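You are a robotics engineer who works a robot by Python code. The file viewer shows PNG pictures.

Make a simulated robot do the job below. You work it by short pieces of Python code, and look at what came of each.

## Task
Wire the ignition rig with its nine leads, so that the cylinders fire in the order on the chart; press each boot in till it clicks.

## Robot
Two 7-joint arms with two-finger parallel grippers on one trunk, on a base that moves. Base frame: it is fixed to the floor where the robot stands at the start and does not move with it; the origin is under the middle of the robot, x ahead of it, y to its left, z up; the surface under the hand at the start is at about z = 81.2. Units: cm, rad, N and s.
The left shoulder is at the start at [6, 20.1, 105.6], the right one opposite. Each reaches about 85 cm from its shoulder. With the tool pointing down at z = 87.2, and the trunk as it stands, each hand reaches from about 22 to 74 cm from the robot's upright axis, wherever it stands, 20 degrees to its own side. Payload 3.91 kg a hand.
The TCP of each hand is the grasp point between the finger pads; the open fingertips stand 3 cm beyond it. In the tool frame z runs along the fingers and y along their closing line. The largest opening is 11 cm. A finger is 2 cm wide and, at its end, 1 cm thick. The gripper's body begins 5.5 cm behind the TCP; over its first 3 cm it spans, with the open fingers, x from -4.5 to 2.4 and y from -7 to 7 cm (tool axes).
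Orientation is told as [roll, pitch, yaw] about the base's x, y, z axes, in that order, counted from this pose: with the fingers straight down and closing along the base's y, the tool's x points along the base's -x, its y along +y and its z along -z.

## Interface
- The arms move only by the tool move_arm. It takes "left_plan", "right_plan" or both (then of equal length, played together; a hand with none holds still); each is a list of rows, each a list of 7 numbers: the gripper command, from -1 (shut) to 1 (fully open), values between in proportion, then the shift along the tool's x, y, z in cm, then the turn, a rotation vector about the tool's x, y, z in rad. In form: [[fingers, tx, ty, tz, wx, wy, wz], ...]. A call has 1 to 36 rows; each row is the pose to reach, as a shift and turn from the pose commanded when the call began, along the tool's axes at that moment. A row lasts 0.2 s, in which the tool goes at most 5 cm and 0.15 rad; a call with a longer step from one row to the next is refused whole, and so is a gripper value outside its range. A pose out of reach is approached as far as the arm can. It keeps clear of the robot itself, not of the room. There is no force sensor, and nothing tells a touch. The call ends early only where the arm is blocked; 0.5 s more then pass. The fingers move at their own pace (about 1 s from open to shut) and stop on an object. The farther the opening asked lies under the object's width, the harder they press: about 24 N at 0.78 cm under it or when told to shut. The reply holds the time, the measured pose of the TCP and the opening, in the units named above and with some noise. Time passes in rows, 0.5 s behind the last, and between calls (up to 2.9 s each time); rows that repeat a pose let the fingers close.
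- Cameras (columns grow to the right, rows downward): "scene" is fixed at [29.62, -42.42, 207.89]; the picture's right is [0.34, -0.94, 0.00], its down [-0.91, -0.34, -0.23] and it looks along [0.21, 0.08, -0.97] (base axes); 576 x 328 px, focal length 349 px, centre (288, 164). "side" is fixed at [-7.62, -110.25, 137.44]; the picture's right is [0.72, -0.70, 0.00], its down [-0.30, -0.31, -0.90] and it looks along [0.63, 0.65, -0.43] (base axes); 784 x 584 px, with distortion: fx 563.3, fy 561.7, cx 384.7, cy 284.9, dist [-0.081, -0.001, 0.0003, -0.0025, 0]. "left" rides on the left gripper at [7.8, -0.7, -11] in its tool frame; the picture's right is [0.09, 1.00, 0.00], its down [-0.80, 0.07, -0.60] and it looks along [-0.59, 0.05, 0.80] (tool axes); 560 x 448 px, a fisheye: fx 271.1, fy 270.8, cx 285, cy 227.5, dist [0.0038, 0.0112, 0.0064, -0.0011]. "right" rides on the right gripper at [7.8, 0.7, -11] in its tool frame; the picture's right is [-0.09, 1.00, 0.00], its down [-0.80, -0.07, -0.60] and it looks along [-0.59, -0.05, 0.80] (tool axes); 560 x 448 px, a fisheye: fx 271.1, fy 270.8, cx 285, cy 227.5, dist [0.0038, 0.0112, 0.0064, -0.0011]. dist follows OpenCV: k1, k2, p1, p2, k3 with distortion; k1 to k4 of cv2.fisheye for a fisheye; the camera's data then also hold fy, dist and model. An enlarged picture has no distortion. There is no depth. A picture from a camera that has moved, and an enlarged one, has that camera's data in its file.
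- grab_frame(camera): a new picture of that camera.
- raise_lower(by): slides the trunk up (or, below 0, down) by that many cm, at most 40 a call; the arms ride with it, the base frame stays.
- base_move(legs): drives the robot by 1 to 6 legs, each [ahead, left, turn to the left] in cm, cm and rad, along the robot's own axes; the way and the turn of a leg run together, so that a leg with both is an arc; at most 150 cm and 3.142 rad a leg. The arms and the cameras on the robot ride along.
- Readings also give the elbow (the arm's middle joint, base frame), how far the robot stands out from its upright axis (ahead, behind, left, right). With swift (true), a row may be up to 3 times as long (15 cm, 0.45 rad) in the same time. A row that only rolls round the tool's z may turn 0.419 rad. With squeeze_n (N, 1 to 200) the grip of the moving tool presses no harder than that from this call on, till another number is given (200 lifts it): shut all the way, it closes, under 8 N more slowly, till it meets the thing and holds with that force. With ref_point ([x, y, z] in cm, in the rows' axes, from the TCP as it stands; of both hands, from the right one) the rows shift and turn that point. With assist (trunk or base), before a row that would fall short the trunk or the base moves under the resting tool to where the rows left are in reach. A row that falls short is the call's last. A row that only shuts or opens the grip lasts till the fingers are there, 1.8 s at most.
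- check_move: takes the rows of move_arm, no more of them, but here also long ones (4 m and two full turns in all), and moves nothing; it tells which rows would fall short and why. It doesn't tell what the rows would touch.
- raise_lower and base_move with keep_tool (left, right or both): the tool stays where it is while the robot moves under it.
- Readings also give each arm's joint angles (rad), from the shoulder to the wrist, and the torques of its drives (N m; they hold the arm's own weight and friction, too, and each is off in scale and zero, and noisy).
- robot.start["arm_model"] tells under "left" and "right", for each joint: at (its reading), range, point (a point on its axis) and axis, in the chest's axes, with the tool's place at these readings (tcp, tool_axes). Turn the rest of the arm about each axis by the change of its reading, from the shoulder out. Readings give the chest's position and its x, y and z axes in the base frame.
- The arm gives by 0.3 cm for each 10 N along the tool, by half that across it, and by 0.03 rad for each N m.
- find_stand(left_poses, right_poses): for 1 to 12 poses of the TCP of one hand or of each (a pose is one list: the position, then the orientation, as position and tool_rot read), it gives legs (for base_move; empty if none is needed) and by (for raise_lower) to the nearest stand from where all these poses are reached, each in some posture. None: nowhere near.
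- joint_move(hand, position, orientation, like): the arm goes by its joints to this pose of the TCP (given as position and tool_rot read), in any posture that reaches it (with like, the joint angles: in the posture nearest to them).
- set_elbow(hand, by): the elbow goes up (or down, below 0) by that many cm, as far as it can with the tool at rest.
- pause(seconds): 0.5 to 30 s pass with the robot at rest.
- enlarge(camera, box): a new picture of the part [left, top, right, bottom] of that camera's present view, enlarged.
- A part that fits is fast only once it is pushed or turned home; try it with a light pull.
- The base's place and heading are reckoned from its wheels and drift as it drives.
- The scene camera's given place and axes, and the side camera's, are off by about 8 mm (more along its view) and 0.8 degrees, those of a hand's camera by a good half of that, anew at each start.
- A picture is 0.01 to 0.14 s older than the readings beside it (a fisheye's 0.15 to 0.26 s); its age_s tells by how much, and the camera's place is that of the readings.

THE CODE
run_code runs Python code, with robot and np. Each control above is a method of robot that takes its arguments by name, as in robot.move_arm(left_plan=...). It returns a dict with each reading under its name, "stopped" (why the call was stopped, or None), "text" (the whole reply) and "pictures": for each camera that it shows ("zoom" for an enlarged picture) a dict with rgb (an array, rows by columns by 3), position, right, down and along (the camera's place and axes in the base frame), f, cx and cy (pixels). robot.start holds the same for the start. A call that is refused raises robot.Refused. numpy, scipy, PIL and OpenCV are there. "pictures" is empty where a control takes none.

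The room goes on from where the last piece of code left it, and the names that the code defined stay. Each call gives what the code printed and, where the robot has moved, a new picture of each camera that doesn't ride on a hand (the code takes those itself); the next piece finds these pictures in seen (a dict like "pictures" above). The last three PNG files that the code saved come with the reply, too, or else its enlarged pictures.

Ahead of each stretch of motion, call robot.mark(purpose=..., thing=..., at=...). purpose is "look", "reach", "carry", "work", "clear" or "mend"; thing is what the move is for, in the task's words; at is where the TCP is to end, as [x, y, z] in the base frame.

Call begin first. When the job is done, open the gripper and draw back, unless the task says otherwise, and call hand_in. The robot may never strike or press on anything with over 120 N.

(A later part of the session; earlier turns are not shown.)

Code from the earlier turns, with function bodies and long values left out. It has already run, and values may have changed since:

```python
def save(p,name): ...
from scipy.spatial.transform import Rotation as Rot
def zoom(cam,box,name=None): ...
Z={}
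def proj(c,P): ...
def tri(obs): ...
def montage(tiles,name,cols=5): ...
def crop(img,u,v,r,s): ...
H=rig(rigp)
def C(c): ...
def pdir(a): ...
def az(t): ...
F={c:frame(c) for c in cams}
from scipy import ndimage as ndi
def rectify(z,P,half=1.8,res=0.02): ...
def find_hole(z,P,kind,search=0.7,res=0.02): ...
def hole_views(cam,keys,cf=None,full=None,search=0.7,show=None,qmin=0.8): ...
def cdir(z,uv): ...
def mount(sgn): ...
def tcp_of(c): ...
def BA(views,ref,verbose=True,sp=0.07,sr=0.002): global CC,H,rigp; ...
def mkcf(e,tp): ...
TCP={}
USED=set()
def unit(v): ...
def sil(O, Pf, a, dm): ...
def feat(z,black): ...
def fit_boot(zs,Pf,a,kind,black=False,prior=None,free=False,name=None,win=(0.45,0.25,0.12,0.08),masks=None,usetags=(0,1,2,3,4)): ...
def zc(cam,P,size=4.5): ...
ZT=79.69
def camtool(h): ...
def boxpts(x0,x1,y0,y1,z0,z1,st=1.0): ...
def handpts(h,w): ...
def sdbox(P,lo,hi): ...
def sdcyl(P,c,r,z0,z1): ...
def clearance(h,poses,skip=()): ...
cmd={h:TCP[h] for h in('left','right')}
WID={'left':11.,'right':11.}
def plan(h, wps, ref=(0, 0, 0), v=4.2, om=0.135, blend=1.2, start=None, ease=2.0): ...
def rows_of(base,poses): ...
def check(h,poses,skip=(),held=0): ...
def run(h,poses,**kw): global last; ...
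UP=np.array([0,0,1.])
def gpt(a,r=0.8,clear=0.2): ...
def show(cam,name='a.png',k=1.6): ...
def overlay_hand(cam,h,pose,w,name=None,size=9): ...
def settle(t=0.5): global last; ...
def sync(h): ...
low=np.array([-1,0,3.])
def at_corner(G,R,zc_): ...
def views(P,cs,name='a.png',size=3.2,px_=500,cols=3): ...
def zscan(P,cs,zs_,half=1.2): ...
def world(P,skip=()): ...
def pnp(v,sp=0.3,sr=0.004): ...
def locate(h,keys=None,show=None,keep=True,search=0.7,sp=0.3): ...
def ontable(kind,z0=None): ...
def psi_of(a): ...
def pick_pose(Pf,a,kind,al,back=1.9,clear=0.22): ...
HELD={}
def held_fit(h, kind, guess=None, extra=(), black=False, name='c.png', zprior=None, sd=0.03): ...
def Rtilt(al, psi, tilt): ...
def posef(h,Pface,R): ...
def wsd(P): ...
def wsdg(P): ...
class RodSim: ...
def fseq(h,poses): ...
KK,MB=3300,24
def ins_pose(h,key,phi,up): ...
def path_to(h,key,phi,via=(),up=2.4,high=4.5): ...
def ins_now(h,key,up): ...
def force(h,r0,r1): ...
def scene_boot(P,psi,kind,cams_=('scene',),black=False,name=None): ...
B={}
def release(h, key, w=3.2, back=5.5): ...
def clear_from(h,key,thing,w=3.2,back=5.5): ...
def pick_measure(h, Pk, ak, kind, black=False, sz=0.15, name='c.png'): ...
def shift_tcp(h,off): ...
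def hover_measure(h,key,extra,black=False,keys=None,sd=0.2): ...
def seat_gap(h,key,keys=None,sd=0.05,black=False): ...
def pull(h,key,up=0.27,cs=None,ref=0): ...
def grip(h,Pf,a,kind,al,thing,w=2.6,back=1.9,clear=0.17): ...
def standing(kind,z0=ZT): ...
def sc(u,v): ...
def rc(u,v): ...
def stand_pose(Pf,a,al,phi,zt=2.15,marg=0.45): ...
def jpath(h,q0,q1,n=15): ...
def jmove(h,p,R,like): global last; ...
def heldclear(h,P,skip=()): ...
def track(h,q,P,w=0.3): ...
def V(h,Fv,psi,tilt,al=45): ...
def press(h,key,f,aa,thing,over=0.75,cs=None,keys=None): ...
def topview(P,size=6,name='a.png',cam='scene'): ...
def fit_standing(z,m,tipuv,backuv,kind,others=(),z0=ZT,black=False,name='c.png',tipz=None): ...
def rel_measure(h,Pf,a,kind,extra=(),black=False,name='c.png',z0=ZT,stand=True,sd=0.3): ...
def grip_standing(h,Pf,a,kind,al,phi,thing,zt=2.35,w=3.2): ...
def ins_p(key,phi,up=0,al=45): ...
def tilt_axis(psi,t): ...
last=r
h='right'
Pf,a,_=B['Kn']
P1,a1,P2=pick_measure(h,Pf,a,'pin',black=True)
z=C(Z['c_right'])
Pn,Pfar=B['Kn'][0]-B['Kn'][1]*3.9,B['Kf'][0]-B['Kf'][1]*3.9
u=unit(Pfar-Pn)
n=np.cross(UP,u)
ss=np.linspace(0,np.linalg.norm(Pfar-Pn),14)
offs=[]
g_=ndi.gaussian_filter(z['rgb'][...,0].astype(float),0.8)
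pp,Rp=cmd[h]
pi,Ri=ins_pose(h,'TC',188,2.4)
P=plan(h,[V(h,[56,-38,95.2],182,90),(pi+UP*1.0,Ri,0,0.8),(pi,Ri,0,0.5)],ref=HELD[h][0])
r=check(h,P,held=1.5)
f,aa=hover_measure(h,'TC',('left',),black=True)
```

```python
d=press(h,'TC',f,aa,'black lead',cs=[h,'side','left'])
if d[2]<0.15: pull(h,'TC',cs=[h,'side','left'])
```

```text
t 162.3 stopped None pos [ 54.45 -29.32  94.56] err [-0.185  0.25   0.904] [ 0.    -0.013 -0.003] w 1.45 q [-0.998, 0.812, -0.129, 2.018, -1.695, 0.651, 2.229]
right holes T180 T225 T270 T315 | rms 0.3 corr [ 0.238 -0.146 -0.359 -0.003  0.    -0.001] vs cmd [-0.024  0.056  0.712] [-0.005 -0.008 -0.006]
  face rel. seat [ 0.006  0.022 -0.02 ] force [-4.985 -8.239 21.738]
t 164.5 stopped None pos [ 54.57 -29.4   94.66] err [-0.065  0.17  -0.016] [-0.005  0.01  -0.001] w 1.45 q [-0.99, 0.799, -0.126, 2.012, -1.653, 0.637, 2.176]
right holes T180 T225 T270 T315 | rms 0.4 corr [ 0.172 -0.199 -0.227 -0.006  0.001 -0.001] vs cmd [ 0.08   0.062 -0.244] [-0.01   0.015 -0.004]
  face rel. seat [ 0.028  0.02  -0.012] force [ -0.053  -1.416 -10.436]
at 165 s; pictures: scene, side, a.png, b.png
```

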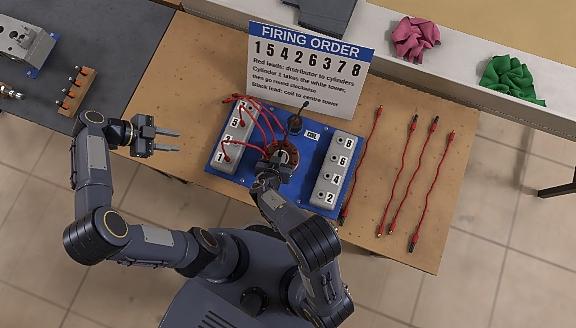

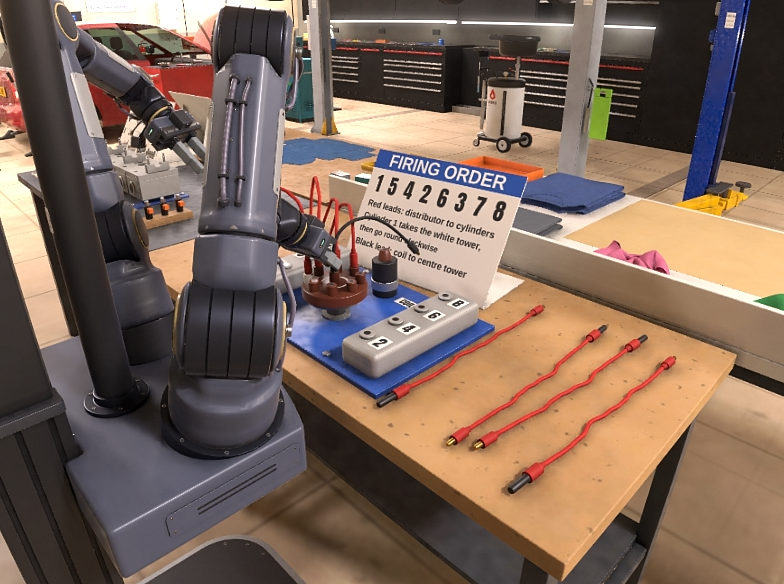

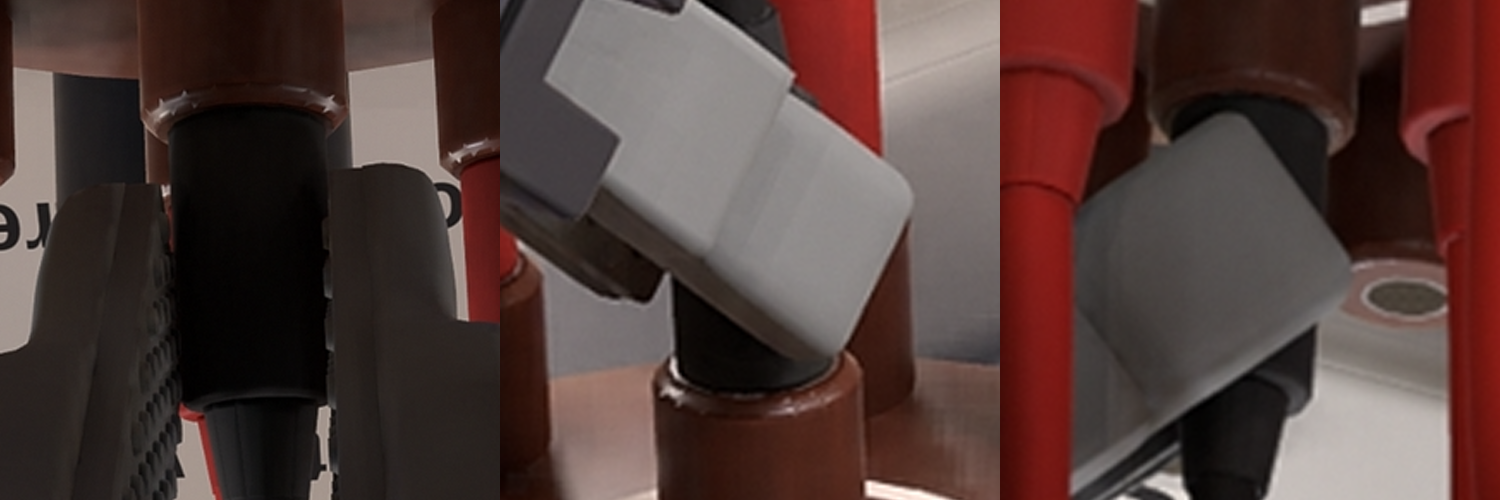

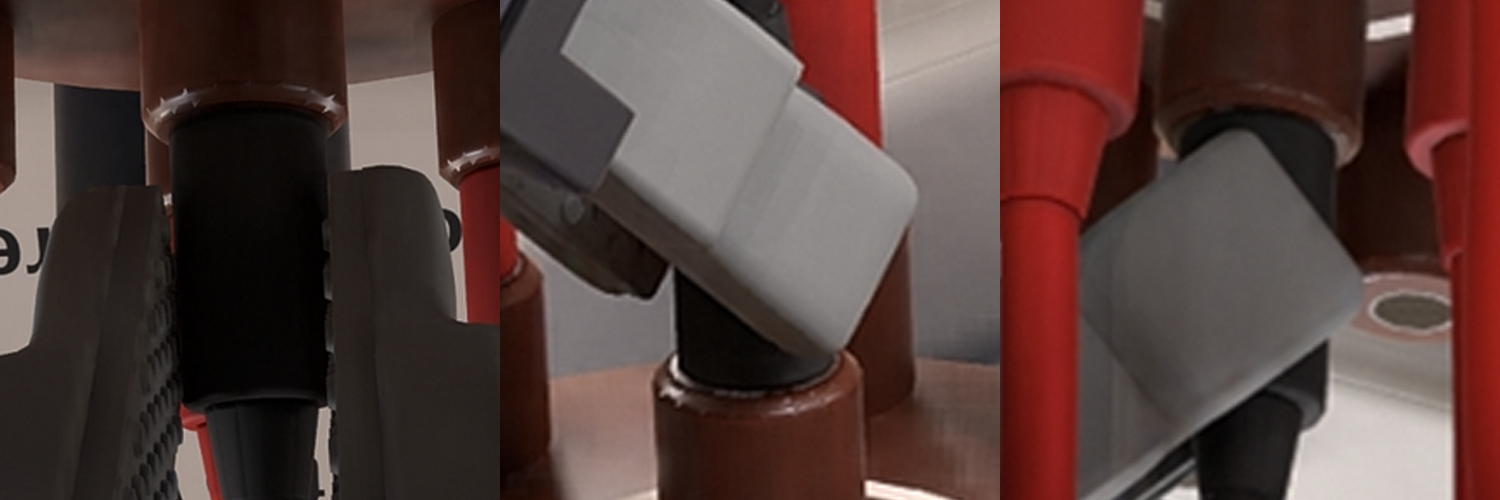

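```python
clear_from(h,'TC','black lead',back=6); settle(2.0)
zA=C(zoom('scene',[250,75,346,165],'a.png')); zB=C(zoom('side',[320,180,450,290],'b.png')); show('left','c.png')
```

```text
t 166.6 stopped None pos [ 50.15 -29.71  99.54] err [-0.205  0.378  0.461] [ 0.006 -0.001  0.004] w 3.18 q [-1.065, 0.634, -0.066, 2.091, -1.48, 0.721, 2.051]
at 169 s; pictures: scene, side, a.png, b.png, c.png
```

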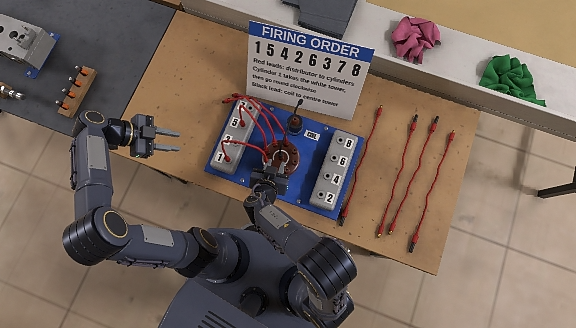

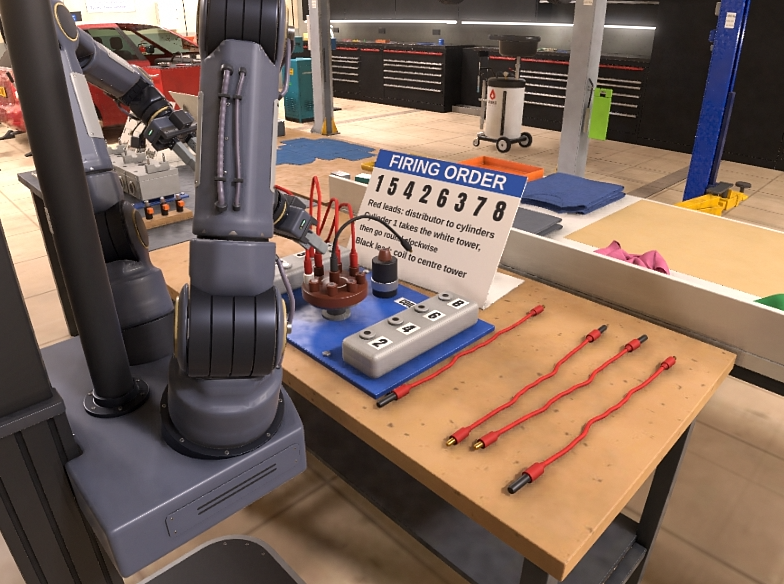

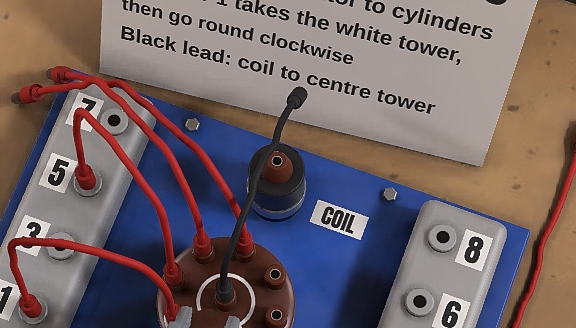

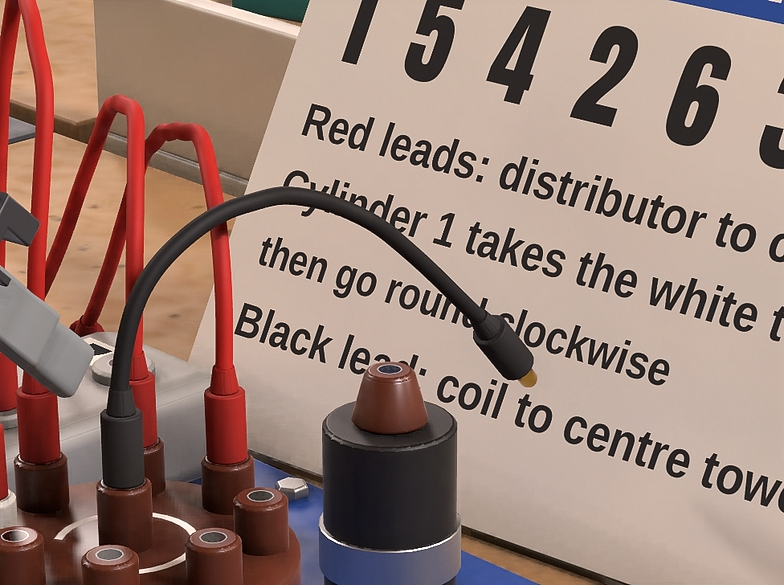

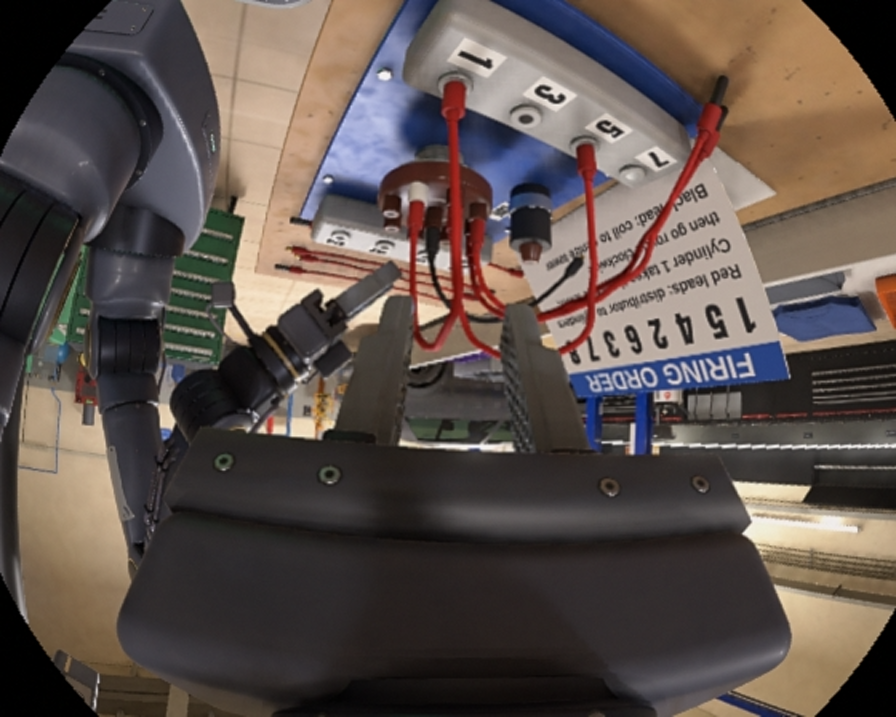

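```python
locate('left',keep=False)
back,e=tri([(zA,(294,102)),(zB,(487,329))]); tip,e2=tri([(zA,(303,89)),(zB,(532,385))]); a=unit(tip-back); print(back,e,tip,e2)
Pf,a,dm,t=fit_boot([zc(c_,back+a*2) for c_ in('side','left','scene')],back+a*2.75,a,'pin',black=True,win=(0.5,0.3,0.15,0.08),name='c.png'); print(Pf,a,psi_of(a),np.degrees(np.arcsin(-a[2])))
p,R,f=stand_pose(Pf,a,45,-85,zt=2.35); print(p,R[:,2],clearance(h,[(p,R,4)]))
Rm=Rot.from_matrix([R,cmd[h][1]]).mean().as_matrix()
P=plan(h,[(np.array([57,-42,100.]),Rm,4),(p-R[:,2]*8,R,4),(p-R[:,2]*3.2,R,4,0.6)],ref=low); r=check(h,P)
```

```text
left holes T180 T225 T315 COIL W2 W3 W4 W7 | rms 0.5 corr [ 0.457  0.148 -0.202  0.002  0.    -0.002] vs cmd [-0.011  0.108 -0.006] [-0. -0. -0.]
[ 77.296 -28.893  91.41 ] [np.float64(0.011154159800437127), np.float64(0.011154159800410455)] [ 80.301 -28.819  87.969] [np.float64(0.054196364849565457), np.float64(0.05419636484956123)]
[ 79.189 -28.867  89.259] [ 0.648  0.006 -0.762] 0.5300862492217885 49.64040734971749
[ 77.18  -30.542  91.841] [ 0.409  0.709 -0.574] {('finger', 'coil'): (0.32, 0)}
rows 16 clear {('finger', 'coil'): (1.13, 15)}
every row is in reach
at 169 s; pictures: scene, side, c.png
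```

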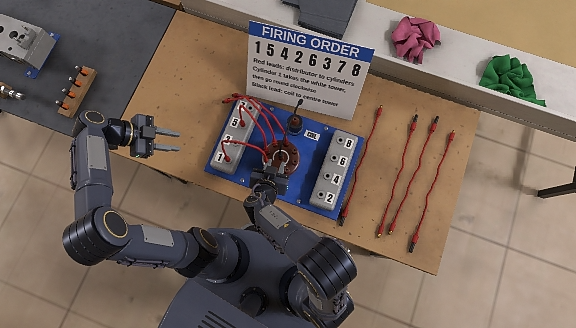

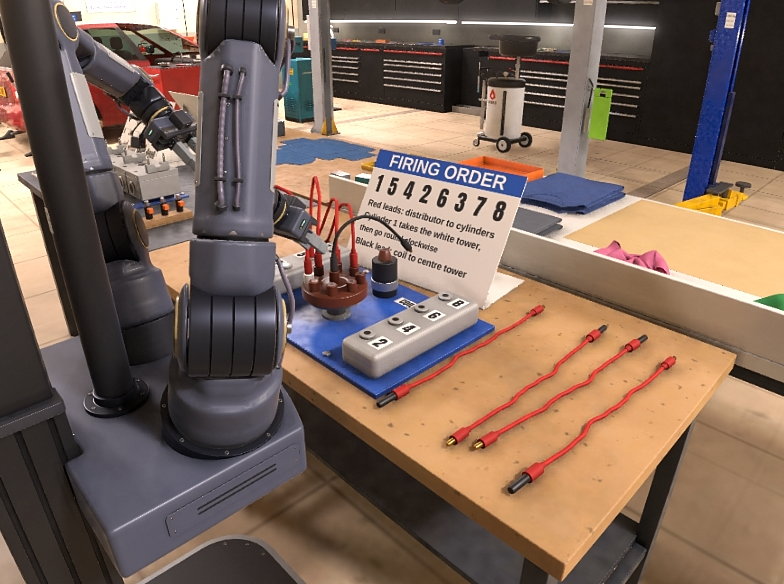

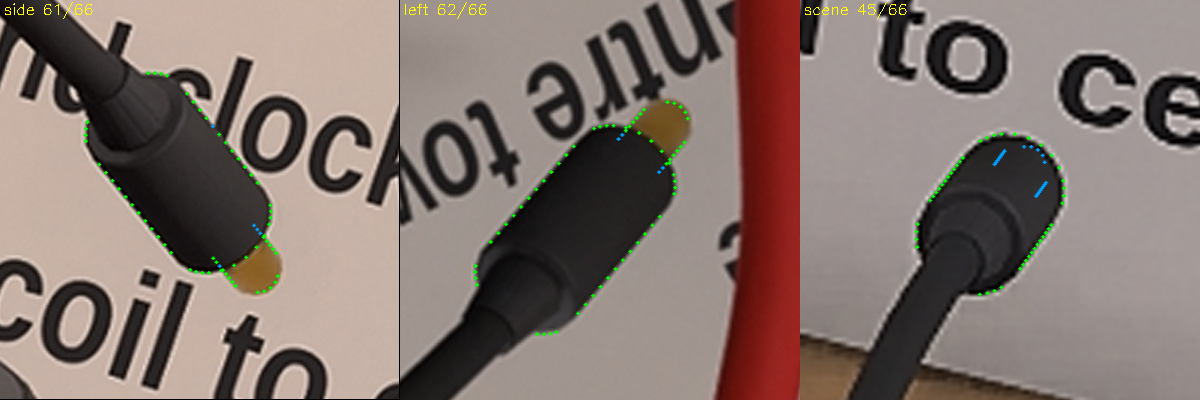

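```python
p,R,f=stand_pose(Pf,a,45,-76,zt=2.35); print(p,R[:,2],clearance(h,[(p,R,3.2)]))
Rm=Rot.from_matrix([R,cmd[h][1]]).mean().as_matrix()
P=plan(h,[(np.array([57,-42,100.]),Rm,3.2),(p-R[:,2]*8,R,3.2),(p-R[:,2]*3.2,R,3.2,0.6)],ref=low); r=check(h,P)
robot.mark(purpose='reach',thing='black lead',at=list(map(float,p))); run(h,P); settle()
locate('left',keep=False)
P1,a1=rel_measure(h,Pf,a,'pin',extra=('left',),black=True,stand=False,sd=1); show('right')
```

```text
[ 77.376 -30.5    92.007] [ 0.326  0.691 -0.645] {('finger', 'coil'): (0.97, 0)}
rows 17 clear {}
every row is in reach
t 172.6 stopped None pos [ 76.4  -32.09  94.23] err [0.067 0.62  0.157] [0.005 0.    0.005] w 3.18 q [-0.133, 1.021, 0.162, 1.253, -2.625, -0.494, 0.752]
left holes T180 T225 T315 COIL W2 W3 W4 W7 | rms 0.5 corr [ 0.444  0.149 -0.205  0.001  0.    -0.002] vs cmd [-0.014  0.09  -0.011] [-0. -0. -0.]
right holes T315 | rms 0.0 corr [ 0.148 -0.35  -0.477 -0.    -0.001  0.   ] vs cmd [ 0.187  0.363 -0.096] [ 0.004 -0.     0.004]
seen [ 79.083 -28.765  89.307] [ 0.653 -0.015 -0.758] d [-0.106  0.102  0.048] [ 0.005 -0.021  0.004] in tool [1.121 0.197 6.317] [0.726 0.    0.688] tip [ 80.003 -28.786  88.239]
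at 173 s; pictures: scene, side, c.png, a.png
```

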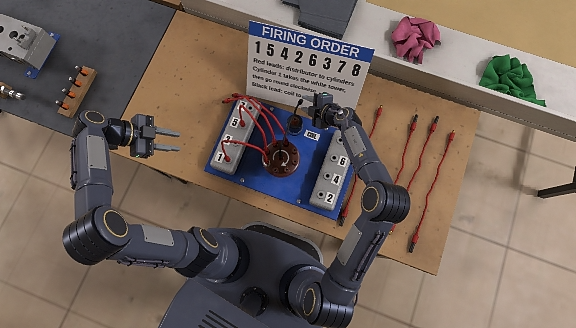

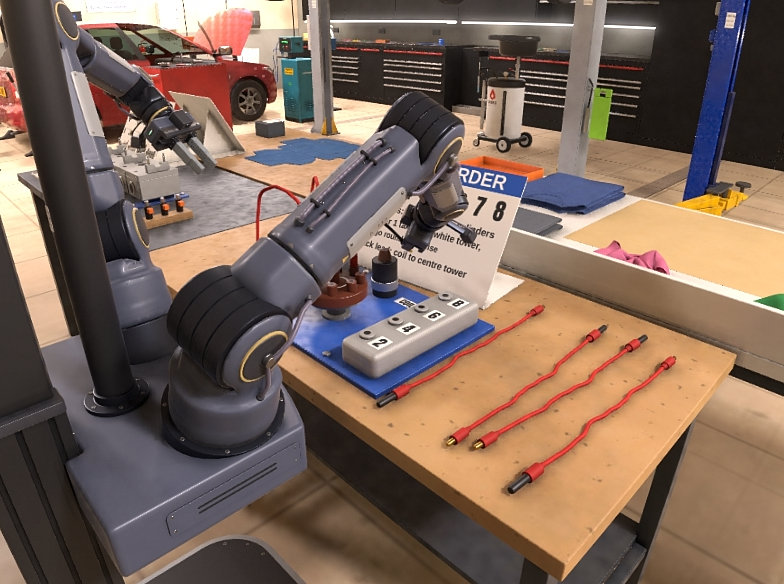

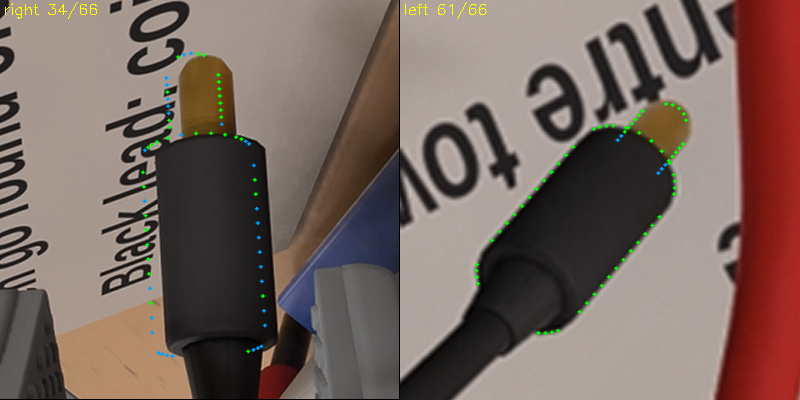

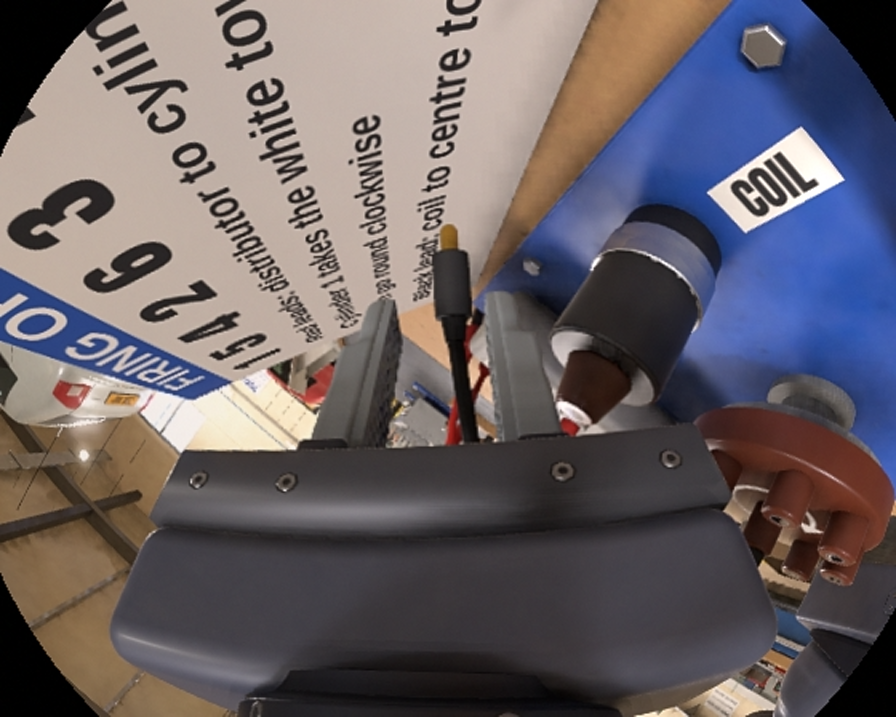

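```python
P1,a1=rel_measure(h,Pf,a,'pin',black=True,stand=False,sd=0.2)
shift_tcp(h,Pf-P1); TCP[h]=cmd[h]
p,R,f=stand_pose(Pf,a,45,-76,zt=2.35); HELD[h]=(f,pdir(45),'pin'); pi,Ri=ins_pose(h,'COIL',-80,2.4)
P=[(p,R,3.2)]+plan(h,[(p+UP*2.5+[-1,0,0],R,0),(pi+UP*0.8+[1,0,0],Ri,0),(pi,Ri,0,0.5)],ref=f,start=(p,R,0),blend=0.9); r=check(h,P,held=1.5); print(heldclear(h,P))
```

```text
right holes T315 | rms 0.0 corr [ 0.148 -0.35  -0.477 -0.    -0.001  0.   ] vs cmd [ 0.187  0.363 -0.096] [ 0.004 -0.     0.004]
seen [ 78.938 -28.678  89.168] [ 0.647 -0.001 -0.762] d [-0.251  0.188 -0.091] [-0.    -0.007 -0.   ] in tool [1.036 0.37  6.42 ] [0.715 0.004 0.699] tip [ 79.851 -28.679  88.093]
rows 9 clear {('finger', 'coil'): (0.97, 0)}
every row is in reach
{'COIL': (0.92, 8)}
at 173 s; pictures: scene, side, c.png
```

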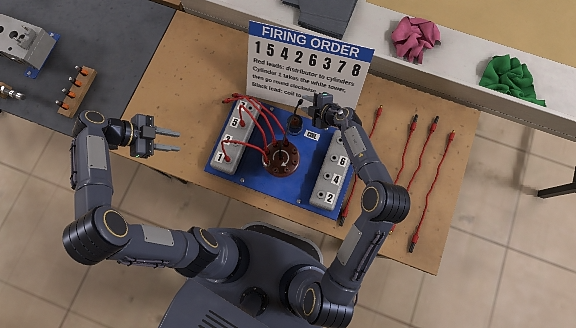

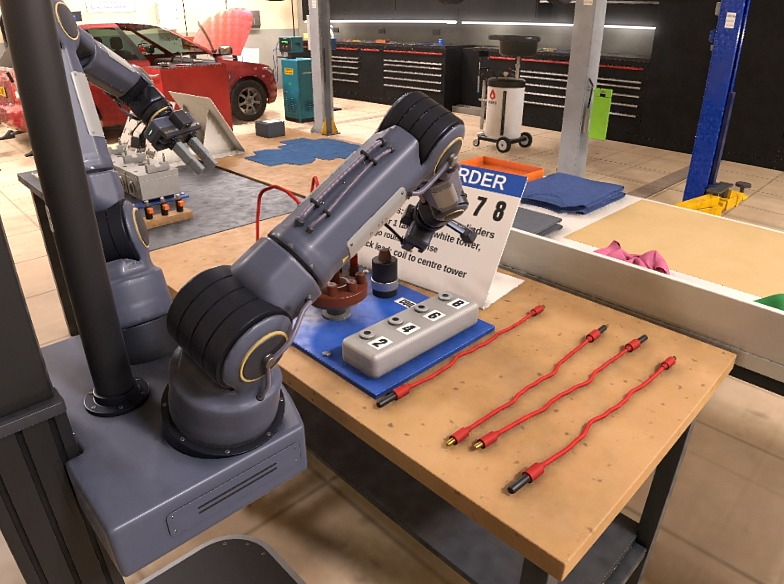

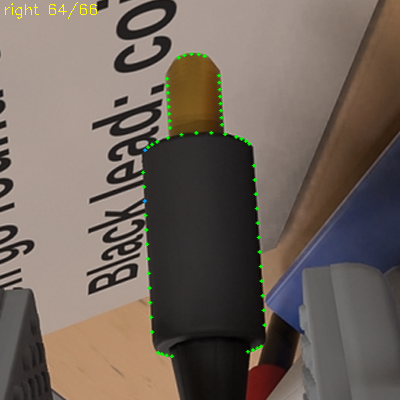

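```python
p,R,f=grip_standing(h,Pf,a,'pin',45,-76,'black lead'); print(last['right_width'])
if 1.3<last['right_width']<1.6:
    pi,Ri=ins_pose(h,'COIL',-80,2.5)
    P=plan(h,[(p+UP*3+[-1,0,0],R,0),(pi+UP*0.8+[1.5,0,0],Ri,0),(pi,Ri,0,0.5)],ref=f,blend=0.9); r=check(h,P,held=1.5); print(heldclear(h,P))
    robot.mark(purpose='carry',thing='black lead',at=list(map(float,pi))); run(h,P); settle(); HOV=last; locate('left',keep=False)
    f,aa=hover_measure(h,'COIL',('left',),black=True,keys=[k for k in H if k not in USED],sd=0.4); views(H['COIL']+UP*2.5,['side','scene','right'],size=4,name='b.png'); show('right')
```

```text
{('finger', 'coil'): (0.97, 2)}
t 174.7 stopped None pos [ 76.81 -30.06  92.29] err [-0.566  0.44   0.283] [-0.003  0.002  0.004] w 1.48 q [-0.208, 1.086, 0.07, 1.203, -2.498, -0.494, 0.682]
1.48
rows 9 clear {}
every row is in reach
{}
t 176.9 stopped None pos [ 70.52 -30.84  97.63] err [-0.772  0.203  0.309] [-0.004 -0.003 -0.001] w 1.48 q [-0.36, 1.056, -0.211, 1.031, -2.459, -1.175, 1.365]
left holes T180 T225 T315 COIL W2 W3 W4 | rms 0.4 corr [ 0.431  0.169 -0.175  0.002  0.    -0.002] vs cmd [-0.028  0.119  0.02 ] [ 0. -0.  0.]
right holes T180 T225 T270 T315 COIL W3 W7 | rms 0.3 corr [ 0.677 -0.491 -0.308 -0.001 -0.001 -0.003] vs cmd [-0.207 -0.217  0.037] [-0.008 -0.007 -0.003]
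held face [ 1.051 -0.016  3.707] axis [0.697 0.014 0.717] alpha 44.2 d [-0.092 -0.016  0.214]
face [-0.199 -0.027  2.434] axis [-0.009  0.004 -1.   ] tip [-0.212 -0.022  1.024]
at 177 s; pictures: scene, side, c.png, b.png, a.png
```

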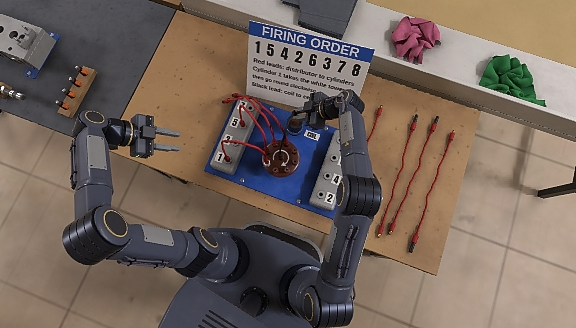

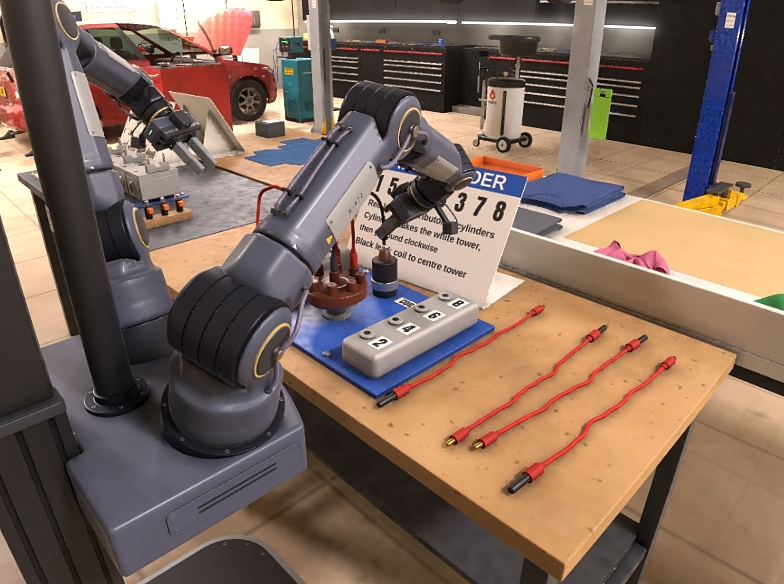

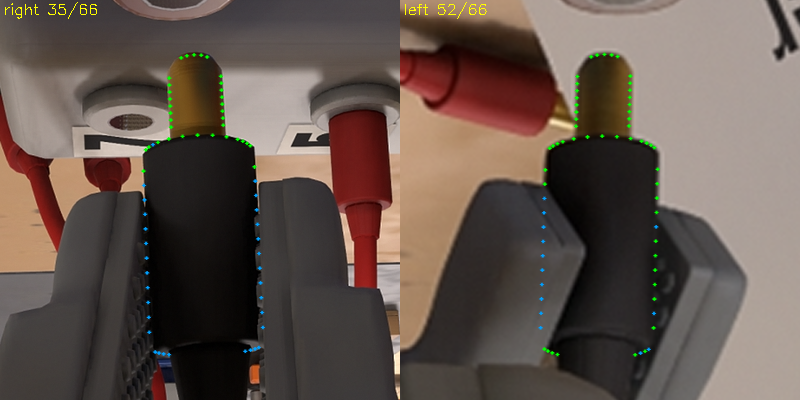

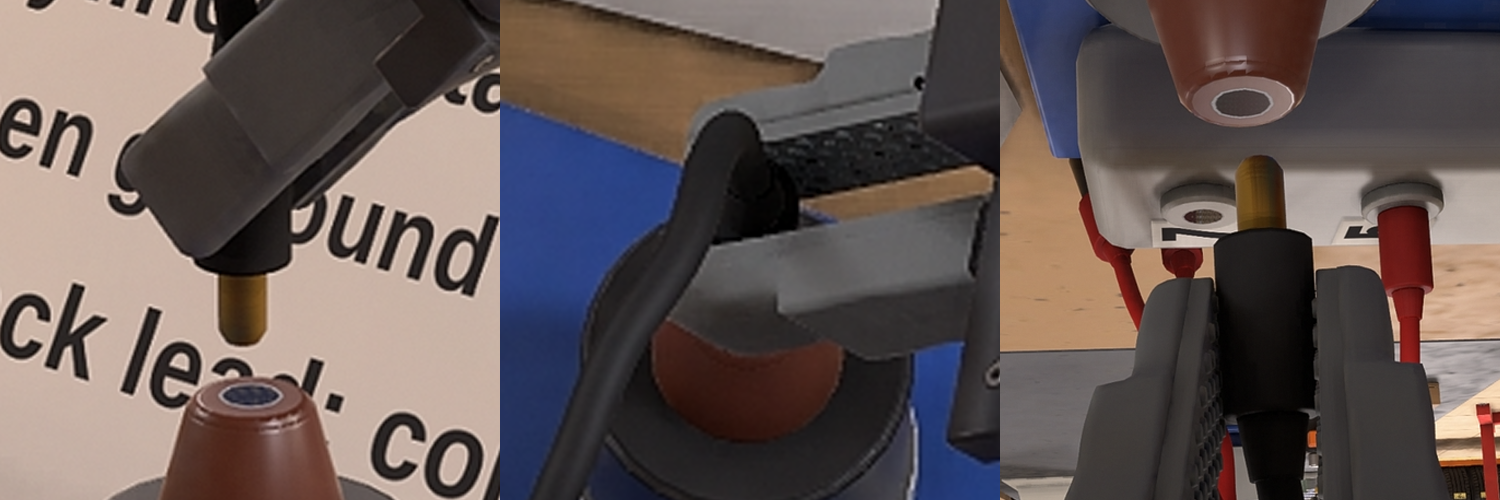

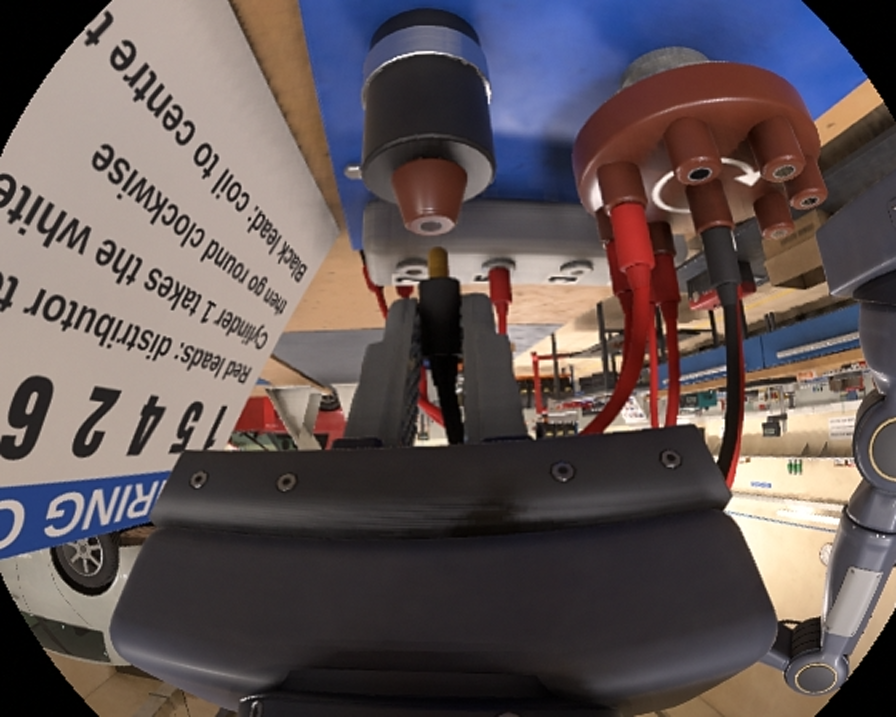

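```python
f,aa=held_fit(h,'pin',guess=(f,aa),extra=('left','side'),black=True,sd=0.4)
d=press(h,'COIL',f,aa,'black lead',cs=[h,'side','left'])
if d[2]<0.15: pull(h,'COIL',cs=[h,'side','left'])
```

```text
held face [ 1.047 -0.017  3.708] axis [0.704 0.017 0.71 ] alpha 44.8 d [-0.004 -0.001  0.001]
t 179.3 stopped None pos [ 70.81 -30.65  95.12] err [-0.44   0.611  0.959] [0.014 0.014 0.005] w 1.48 q [-0.333, 1.103, -0.202, 1.028, -2.433, -1.15, 1.314]
right holes T315 T270 T225 | rms 0.5 corr [ 0.587 -0.623 -0.338 -0.002 -0.001 -0.001] vs cmd [ 0.066 -0.057  0.767] [0.011 0.011 0.001]
  face rel. seat [ 0.025 -0.021  0.04 ] force [-6.884 -7.209 17.502]
t 179.9 stopped None pos [ 70.83 -30.61  95.13] err [-0.42   0.651 -0.051] [0.003 0.017 0.002] w 1.48 q [-0.34, 1.098, -0.209, 1.03, -2.438, -1.154, 1.325]
right holes T315 T270 T225 | rms 0.2 corr [ 0.51  -0.557 -0.376  0.001 -0.002 -0.001] vs cmd [ 0.078 -0.001 -0.344] [0.    0.014 0.002]
  face rel. seat [ 0.026 -0.002 -0.07 ] force [-3.577  0.116 -5.646]
at 180 s; pictures: scene, side, c.png, a.png, b.png
```

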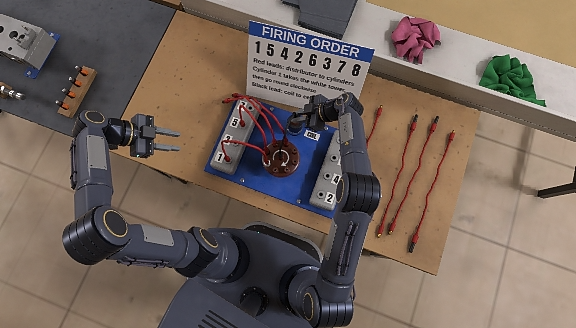

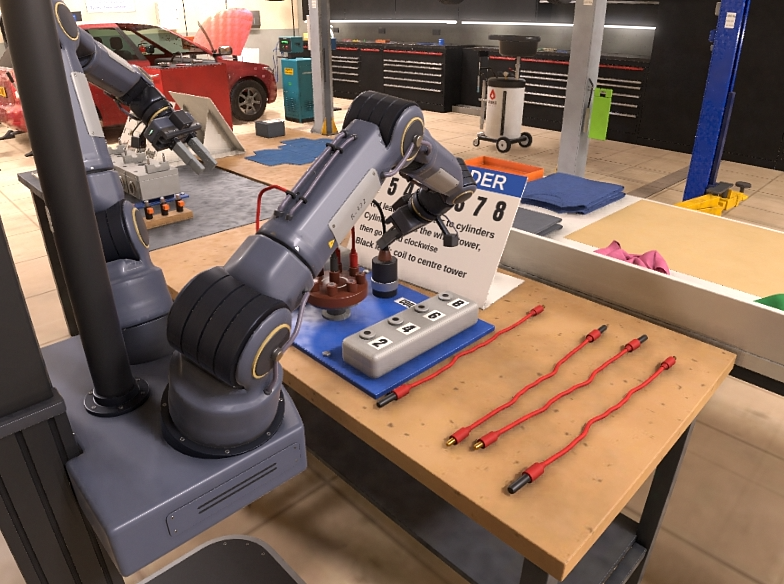

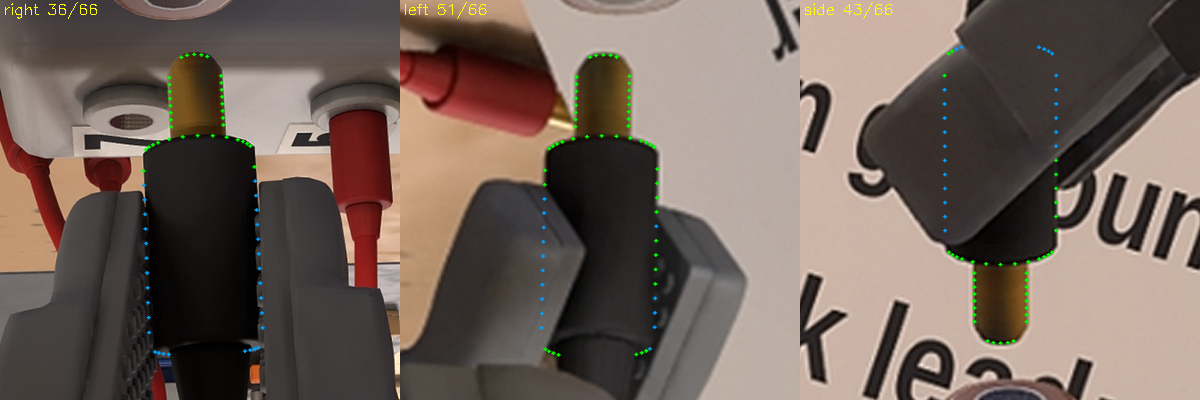

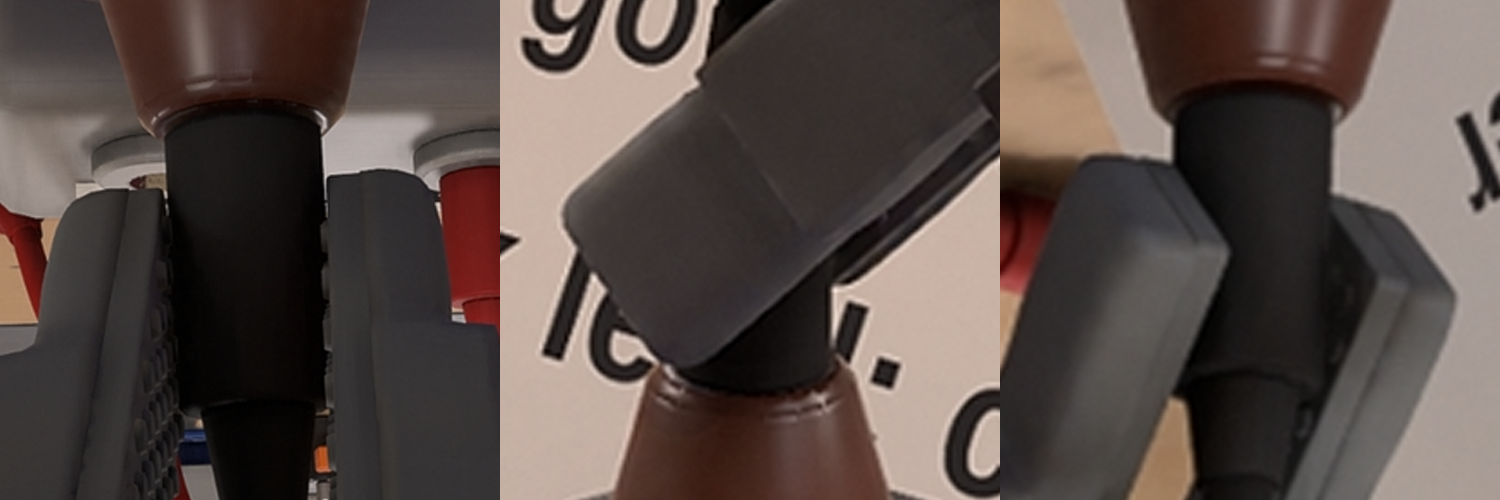

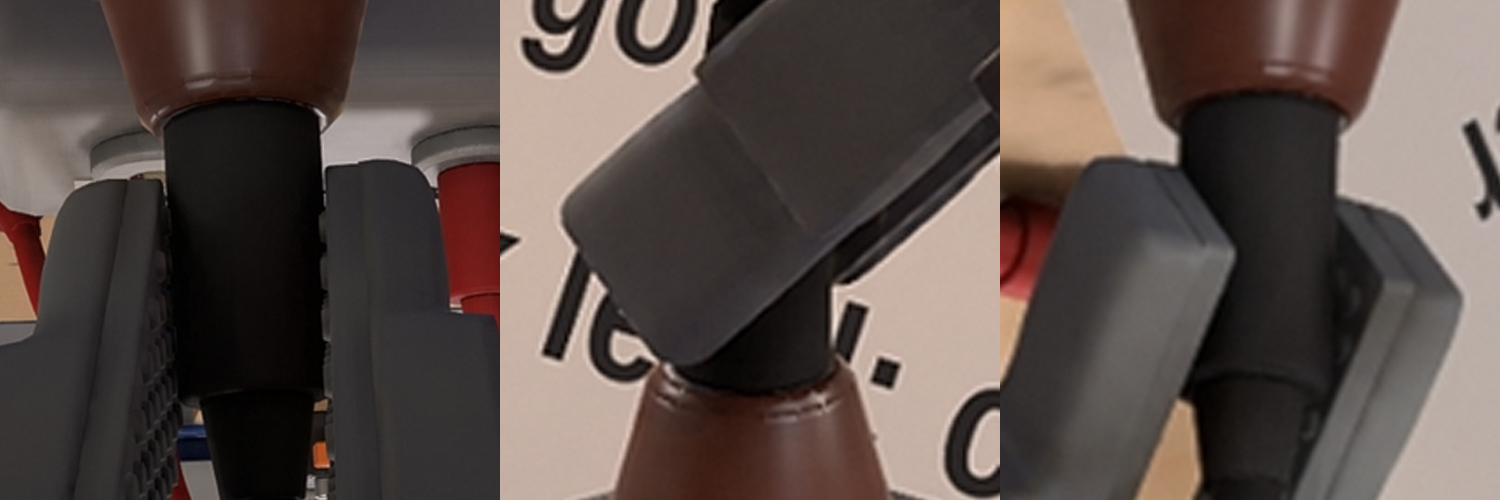

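```python
clear_from(h,'COIL','black lead',back=6)
Pf,a,_=B['R1f']; pp,Rp=pick_pose(Pf,a,'pin',45)
Rm=Rot.from_matrix([Rp,cmd[h][1]]).mean().as_matrix()
P=plan(h,[(np.array([76,-52,98.]),Rm,3.2),(pp+UP*8+[-1,-1,0],Rp,3.2),(pp+UP*2.4,Rp,3.2,0.7)],ref=low); r=check(h,P); Pr=P
bak=(HELD[h],cmd[h],WID[h]); HELD[h]=(Rp.T@(Pf-pp),Rp.T@a,'pin'); cmd[h]=(pp,Rp); WID[h]=0
for nm,via in[('a',[(pp+UP*3,Rp,0),V(h,[80,-59,95],-25,45),V(h,[68,-46,97],-55,80),V(h,[62.5,-37,94.5],-65,90)]),
              ('b',[(pp+UP*3,Rp,0),V(h,[84,-60,98],-25,55),V(h,[73,-48,99],-55,85),V(h,[63,-38,94.5],-65,90)])]:
    P=path_to(h,'T315',-65,via,up=2.4,high=3.4); sq=[(Pf,a)]+fseq(h,P); s_=RodSim(Pf,a,az(179.4),k=KK,mb=MB); tr=[]
    for i in range(0,len(sq)-1,3): s_.go(sq[i:i+4]); tr.append(s_.X[-1].round(1).tolist())
    print(nm,len(P),s_.boot(),tr); print(clearance(h,[(p,R,1.5) for p,R,w in P]))
HELD[h],cmd[h],WID[h]=bak
```

```text
t 182.2 stopped None pos [ 71.64 -34.73  99.74] err [-0.263  0.707  0.071] [0.003 0.008 0.002] w 3.2 q [-0.316, 1.014, -0.244, 1.0, -2.456, -1.269, 1.34]
rows 19 clear {}
every row is in reach
a 20 (array([ 42.487, -56.263,  82.481]), -128, 47) [[41.8, -57.2, 80.7], [41.0, -58.2, 80.1], [41.0, -58.2, 80.1], [41.0, -58.2, 80.1], [41.1, -58.0, 80.2], [41.1, -58.0, 80.1], [41.1, -58.0, 80.1]]
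{('finger', 'table'): (1.21, 0)}
b 22 (array([ 48.47 , -55.494,  82.985]), -118, 67) [[42.7, -57.1, 80.7], [43.1, -57.2, 80.1], [46.8, -56.8, 80.1], [47.9, -56.6, 80.1], [47.9, -56.5, 80.2], [47.9, -56.5, 80.0], [47.9, -56.6, 80.0], [47.9, -56.6, 80.0]]
{('finger', 'table'): (1.2, 0)}
at 182 s; pictures: scene, side
```

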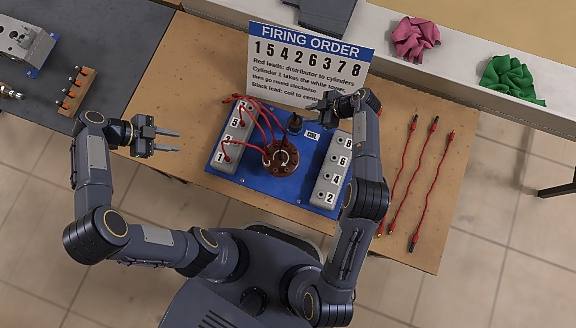

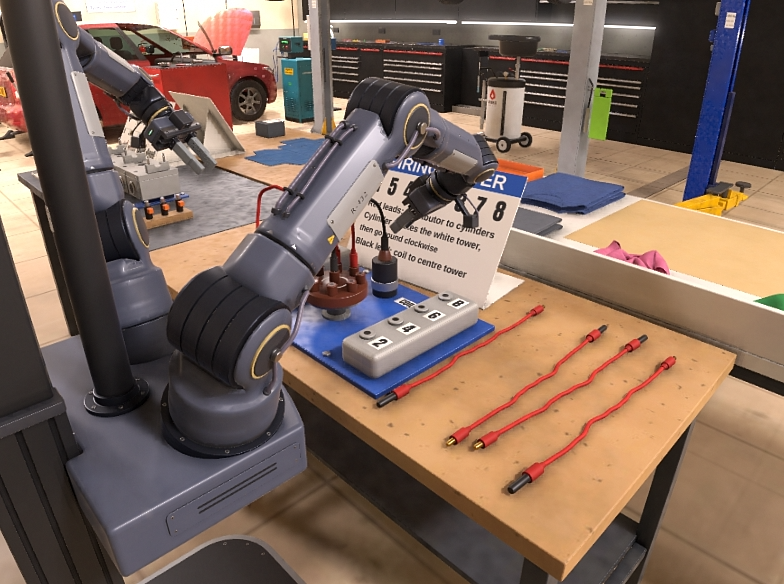

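```python
robot.mark(purpose='reach',thing='red lead (distributor boot)',at=list(map(float,pp))); run(h,Pr); settle()
P1,a1,P2=pick_measure(h,Pf,a,'pin')
ims=[overlay_hand('side',h,(TCP[h][0]+Pf-P2,TCP[h][1]),last[h+'_width'],size=4),overlay_hand('scene',h,(TCP[h][0]+Pf-P2,TCP[h][1]),last[h+'_width'],size=4)]
montage([crop(ims[0],392,330,170,1.64),crop(ims[1],288,180,100,2.8)],'a.png')
```

```text
t 186.3 stopped None pos [ 86.37 -56.65  85.29] err [-0.659  0.89   0.151] [0.006 0.006 0.009] w 3.2 q [-0.251, 1.173, -0.504, 1.183, -2.438, -0.089, -0.59]
right holes  | rms 0.0 corr [ 0.51  -0.557 -0.376  0.     0.     0.   ] vs cmd [-0.094  0.378 -0.129] [0.004 0.003 0.006]
on table [ 90.505 -57.689  80.474] -0.3 by size [ 90.533 -57.685  80.376] known [ 90.343 -57.568  80.488]
at 187 s; pictures: scene, side, c.png, a.png
```

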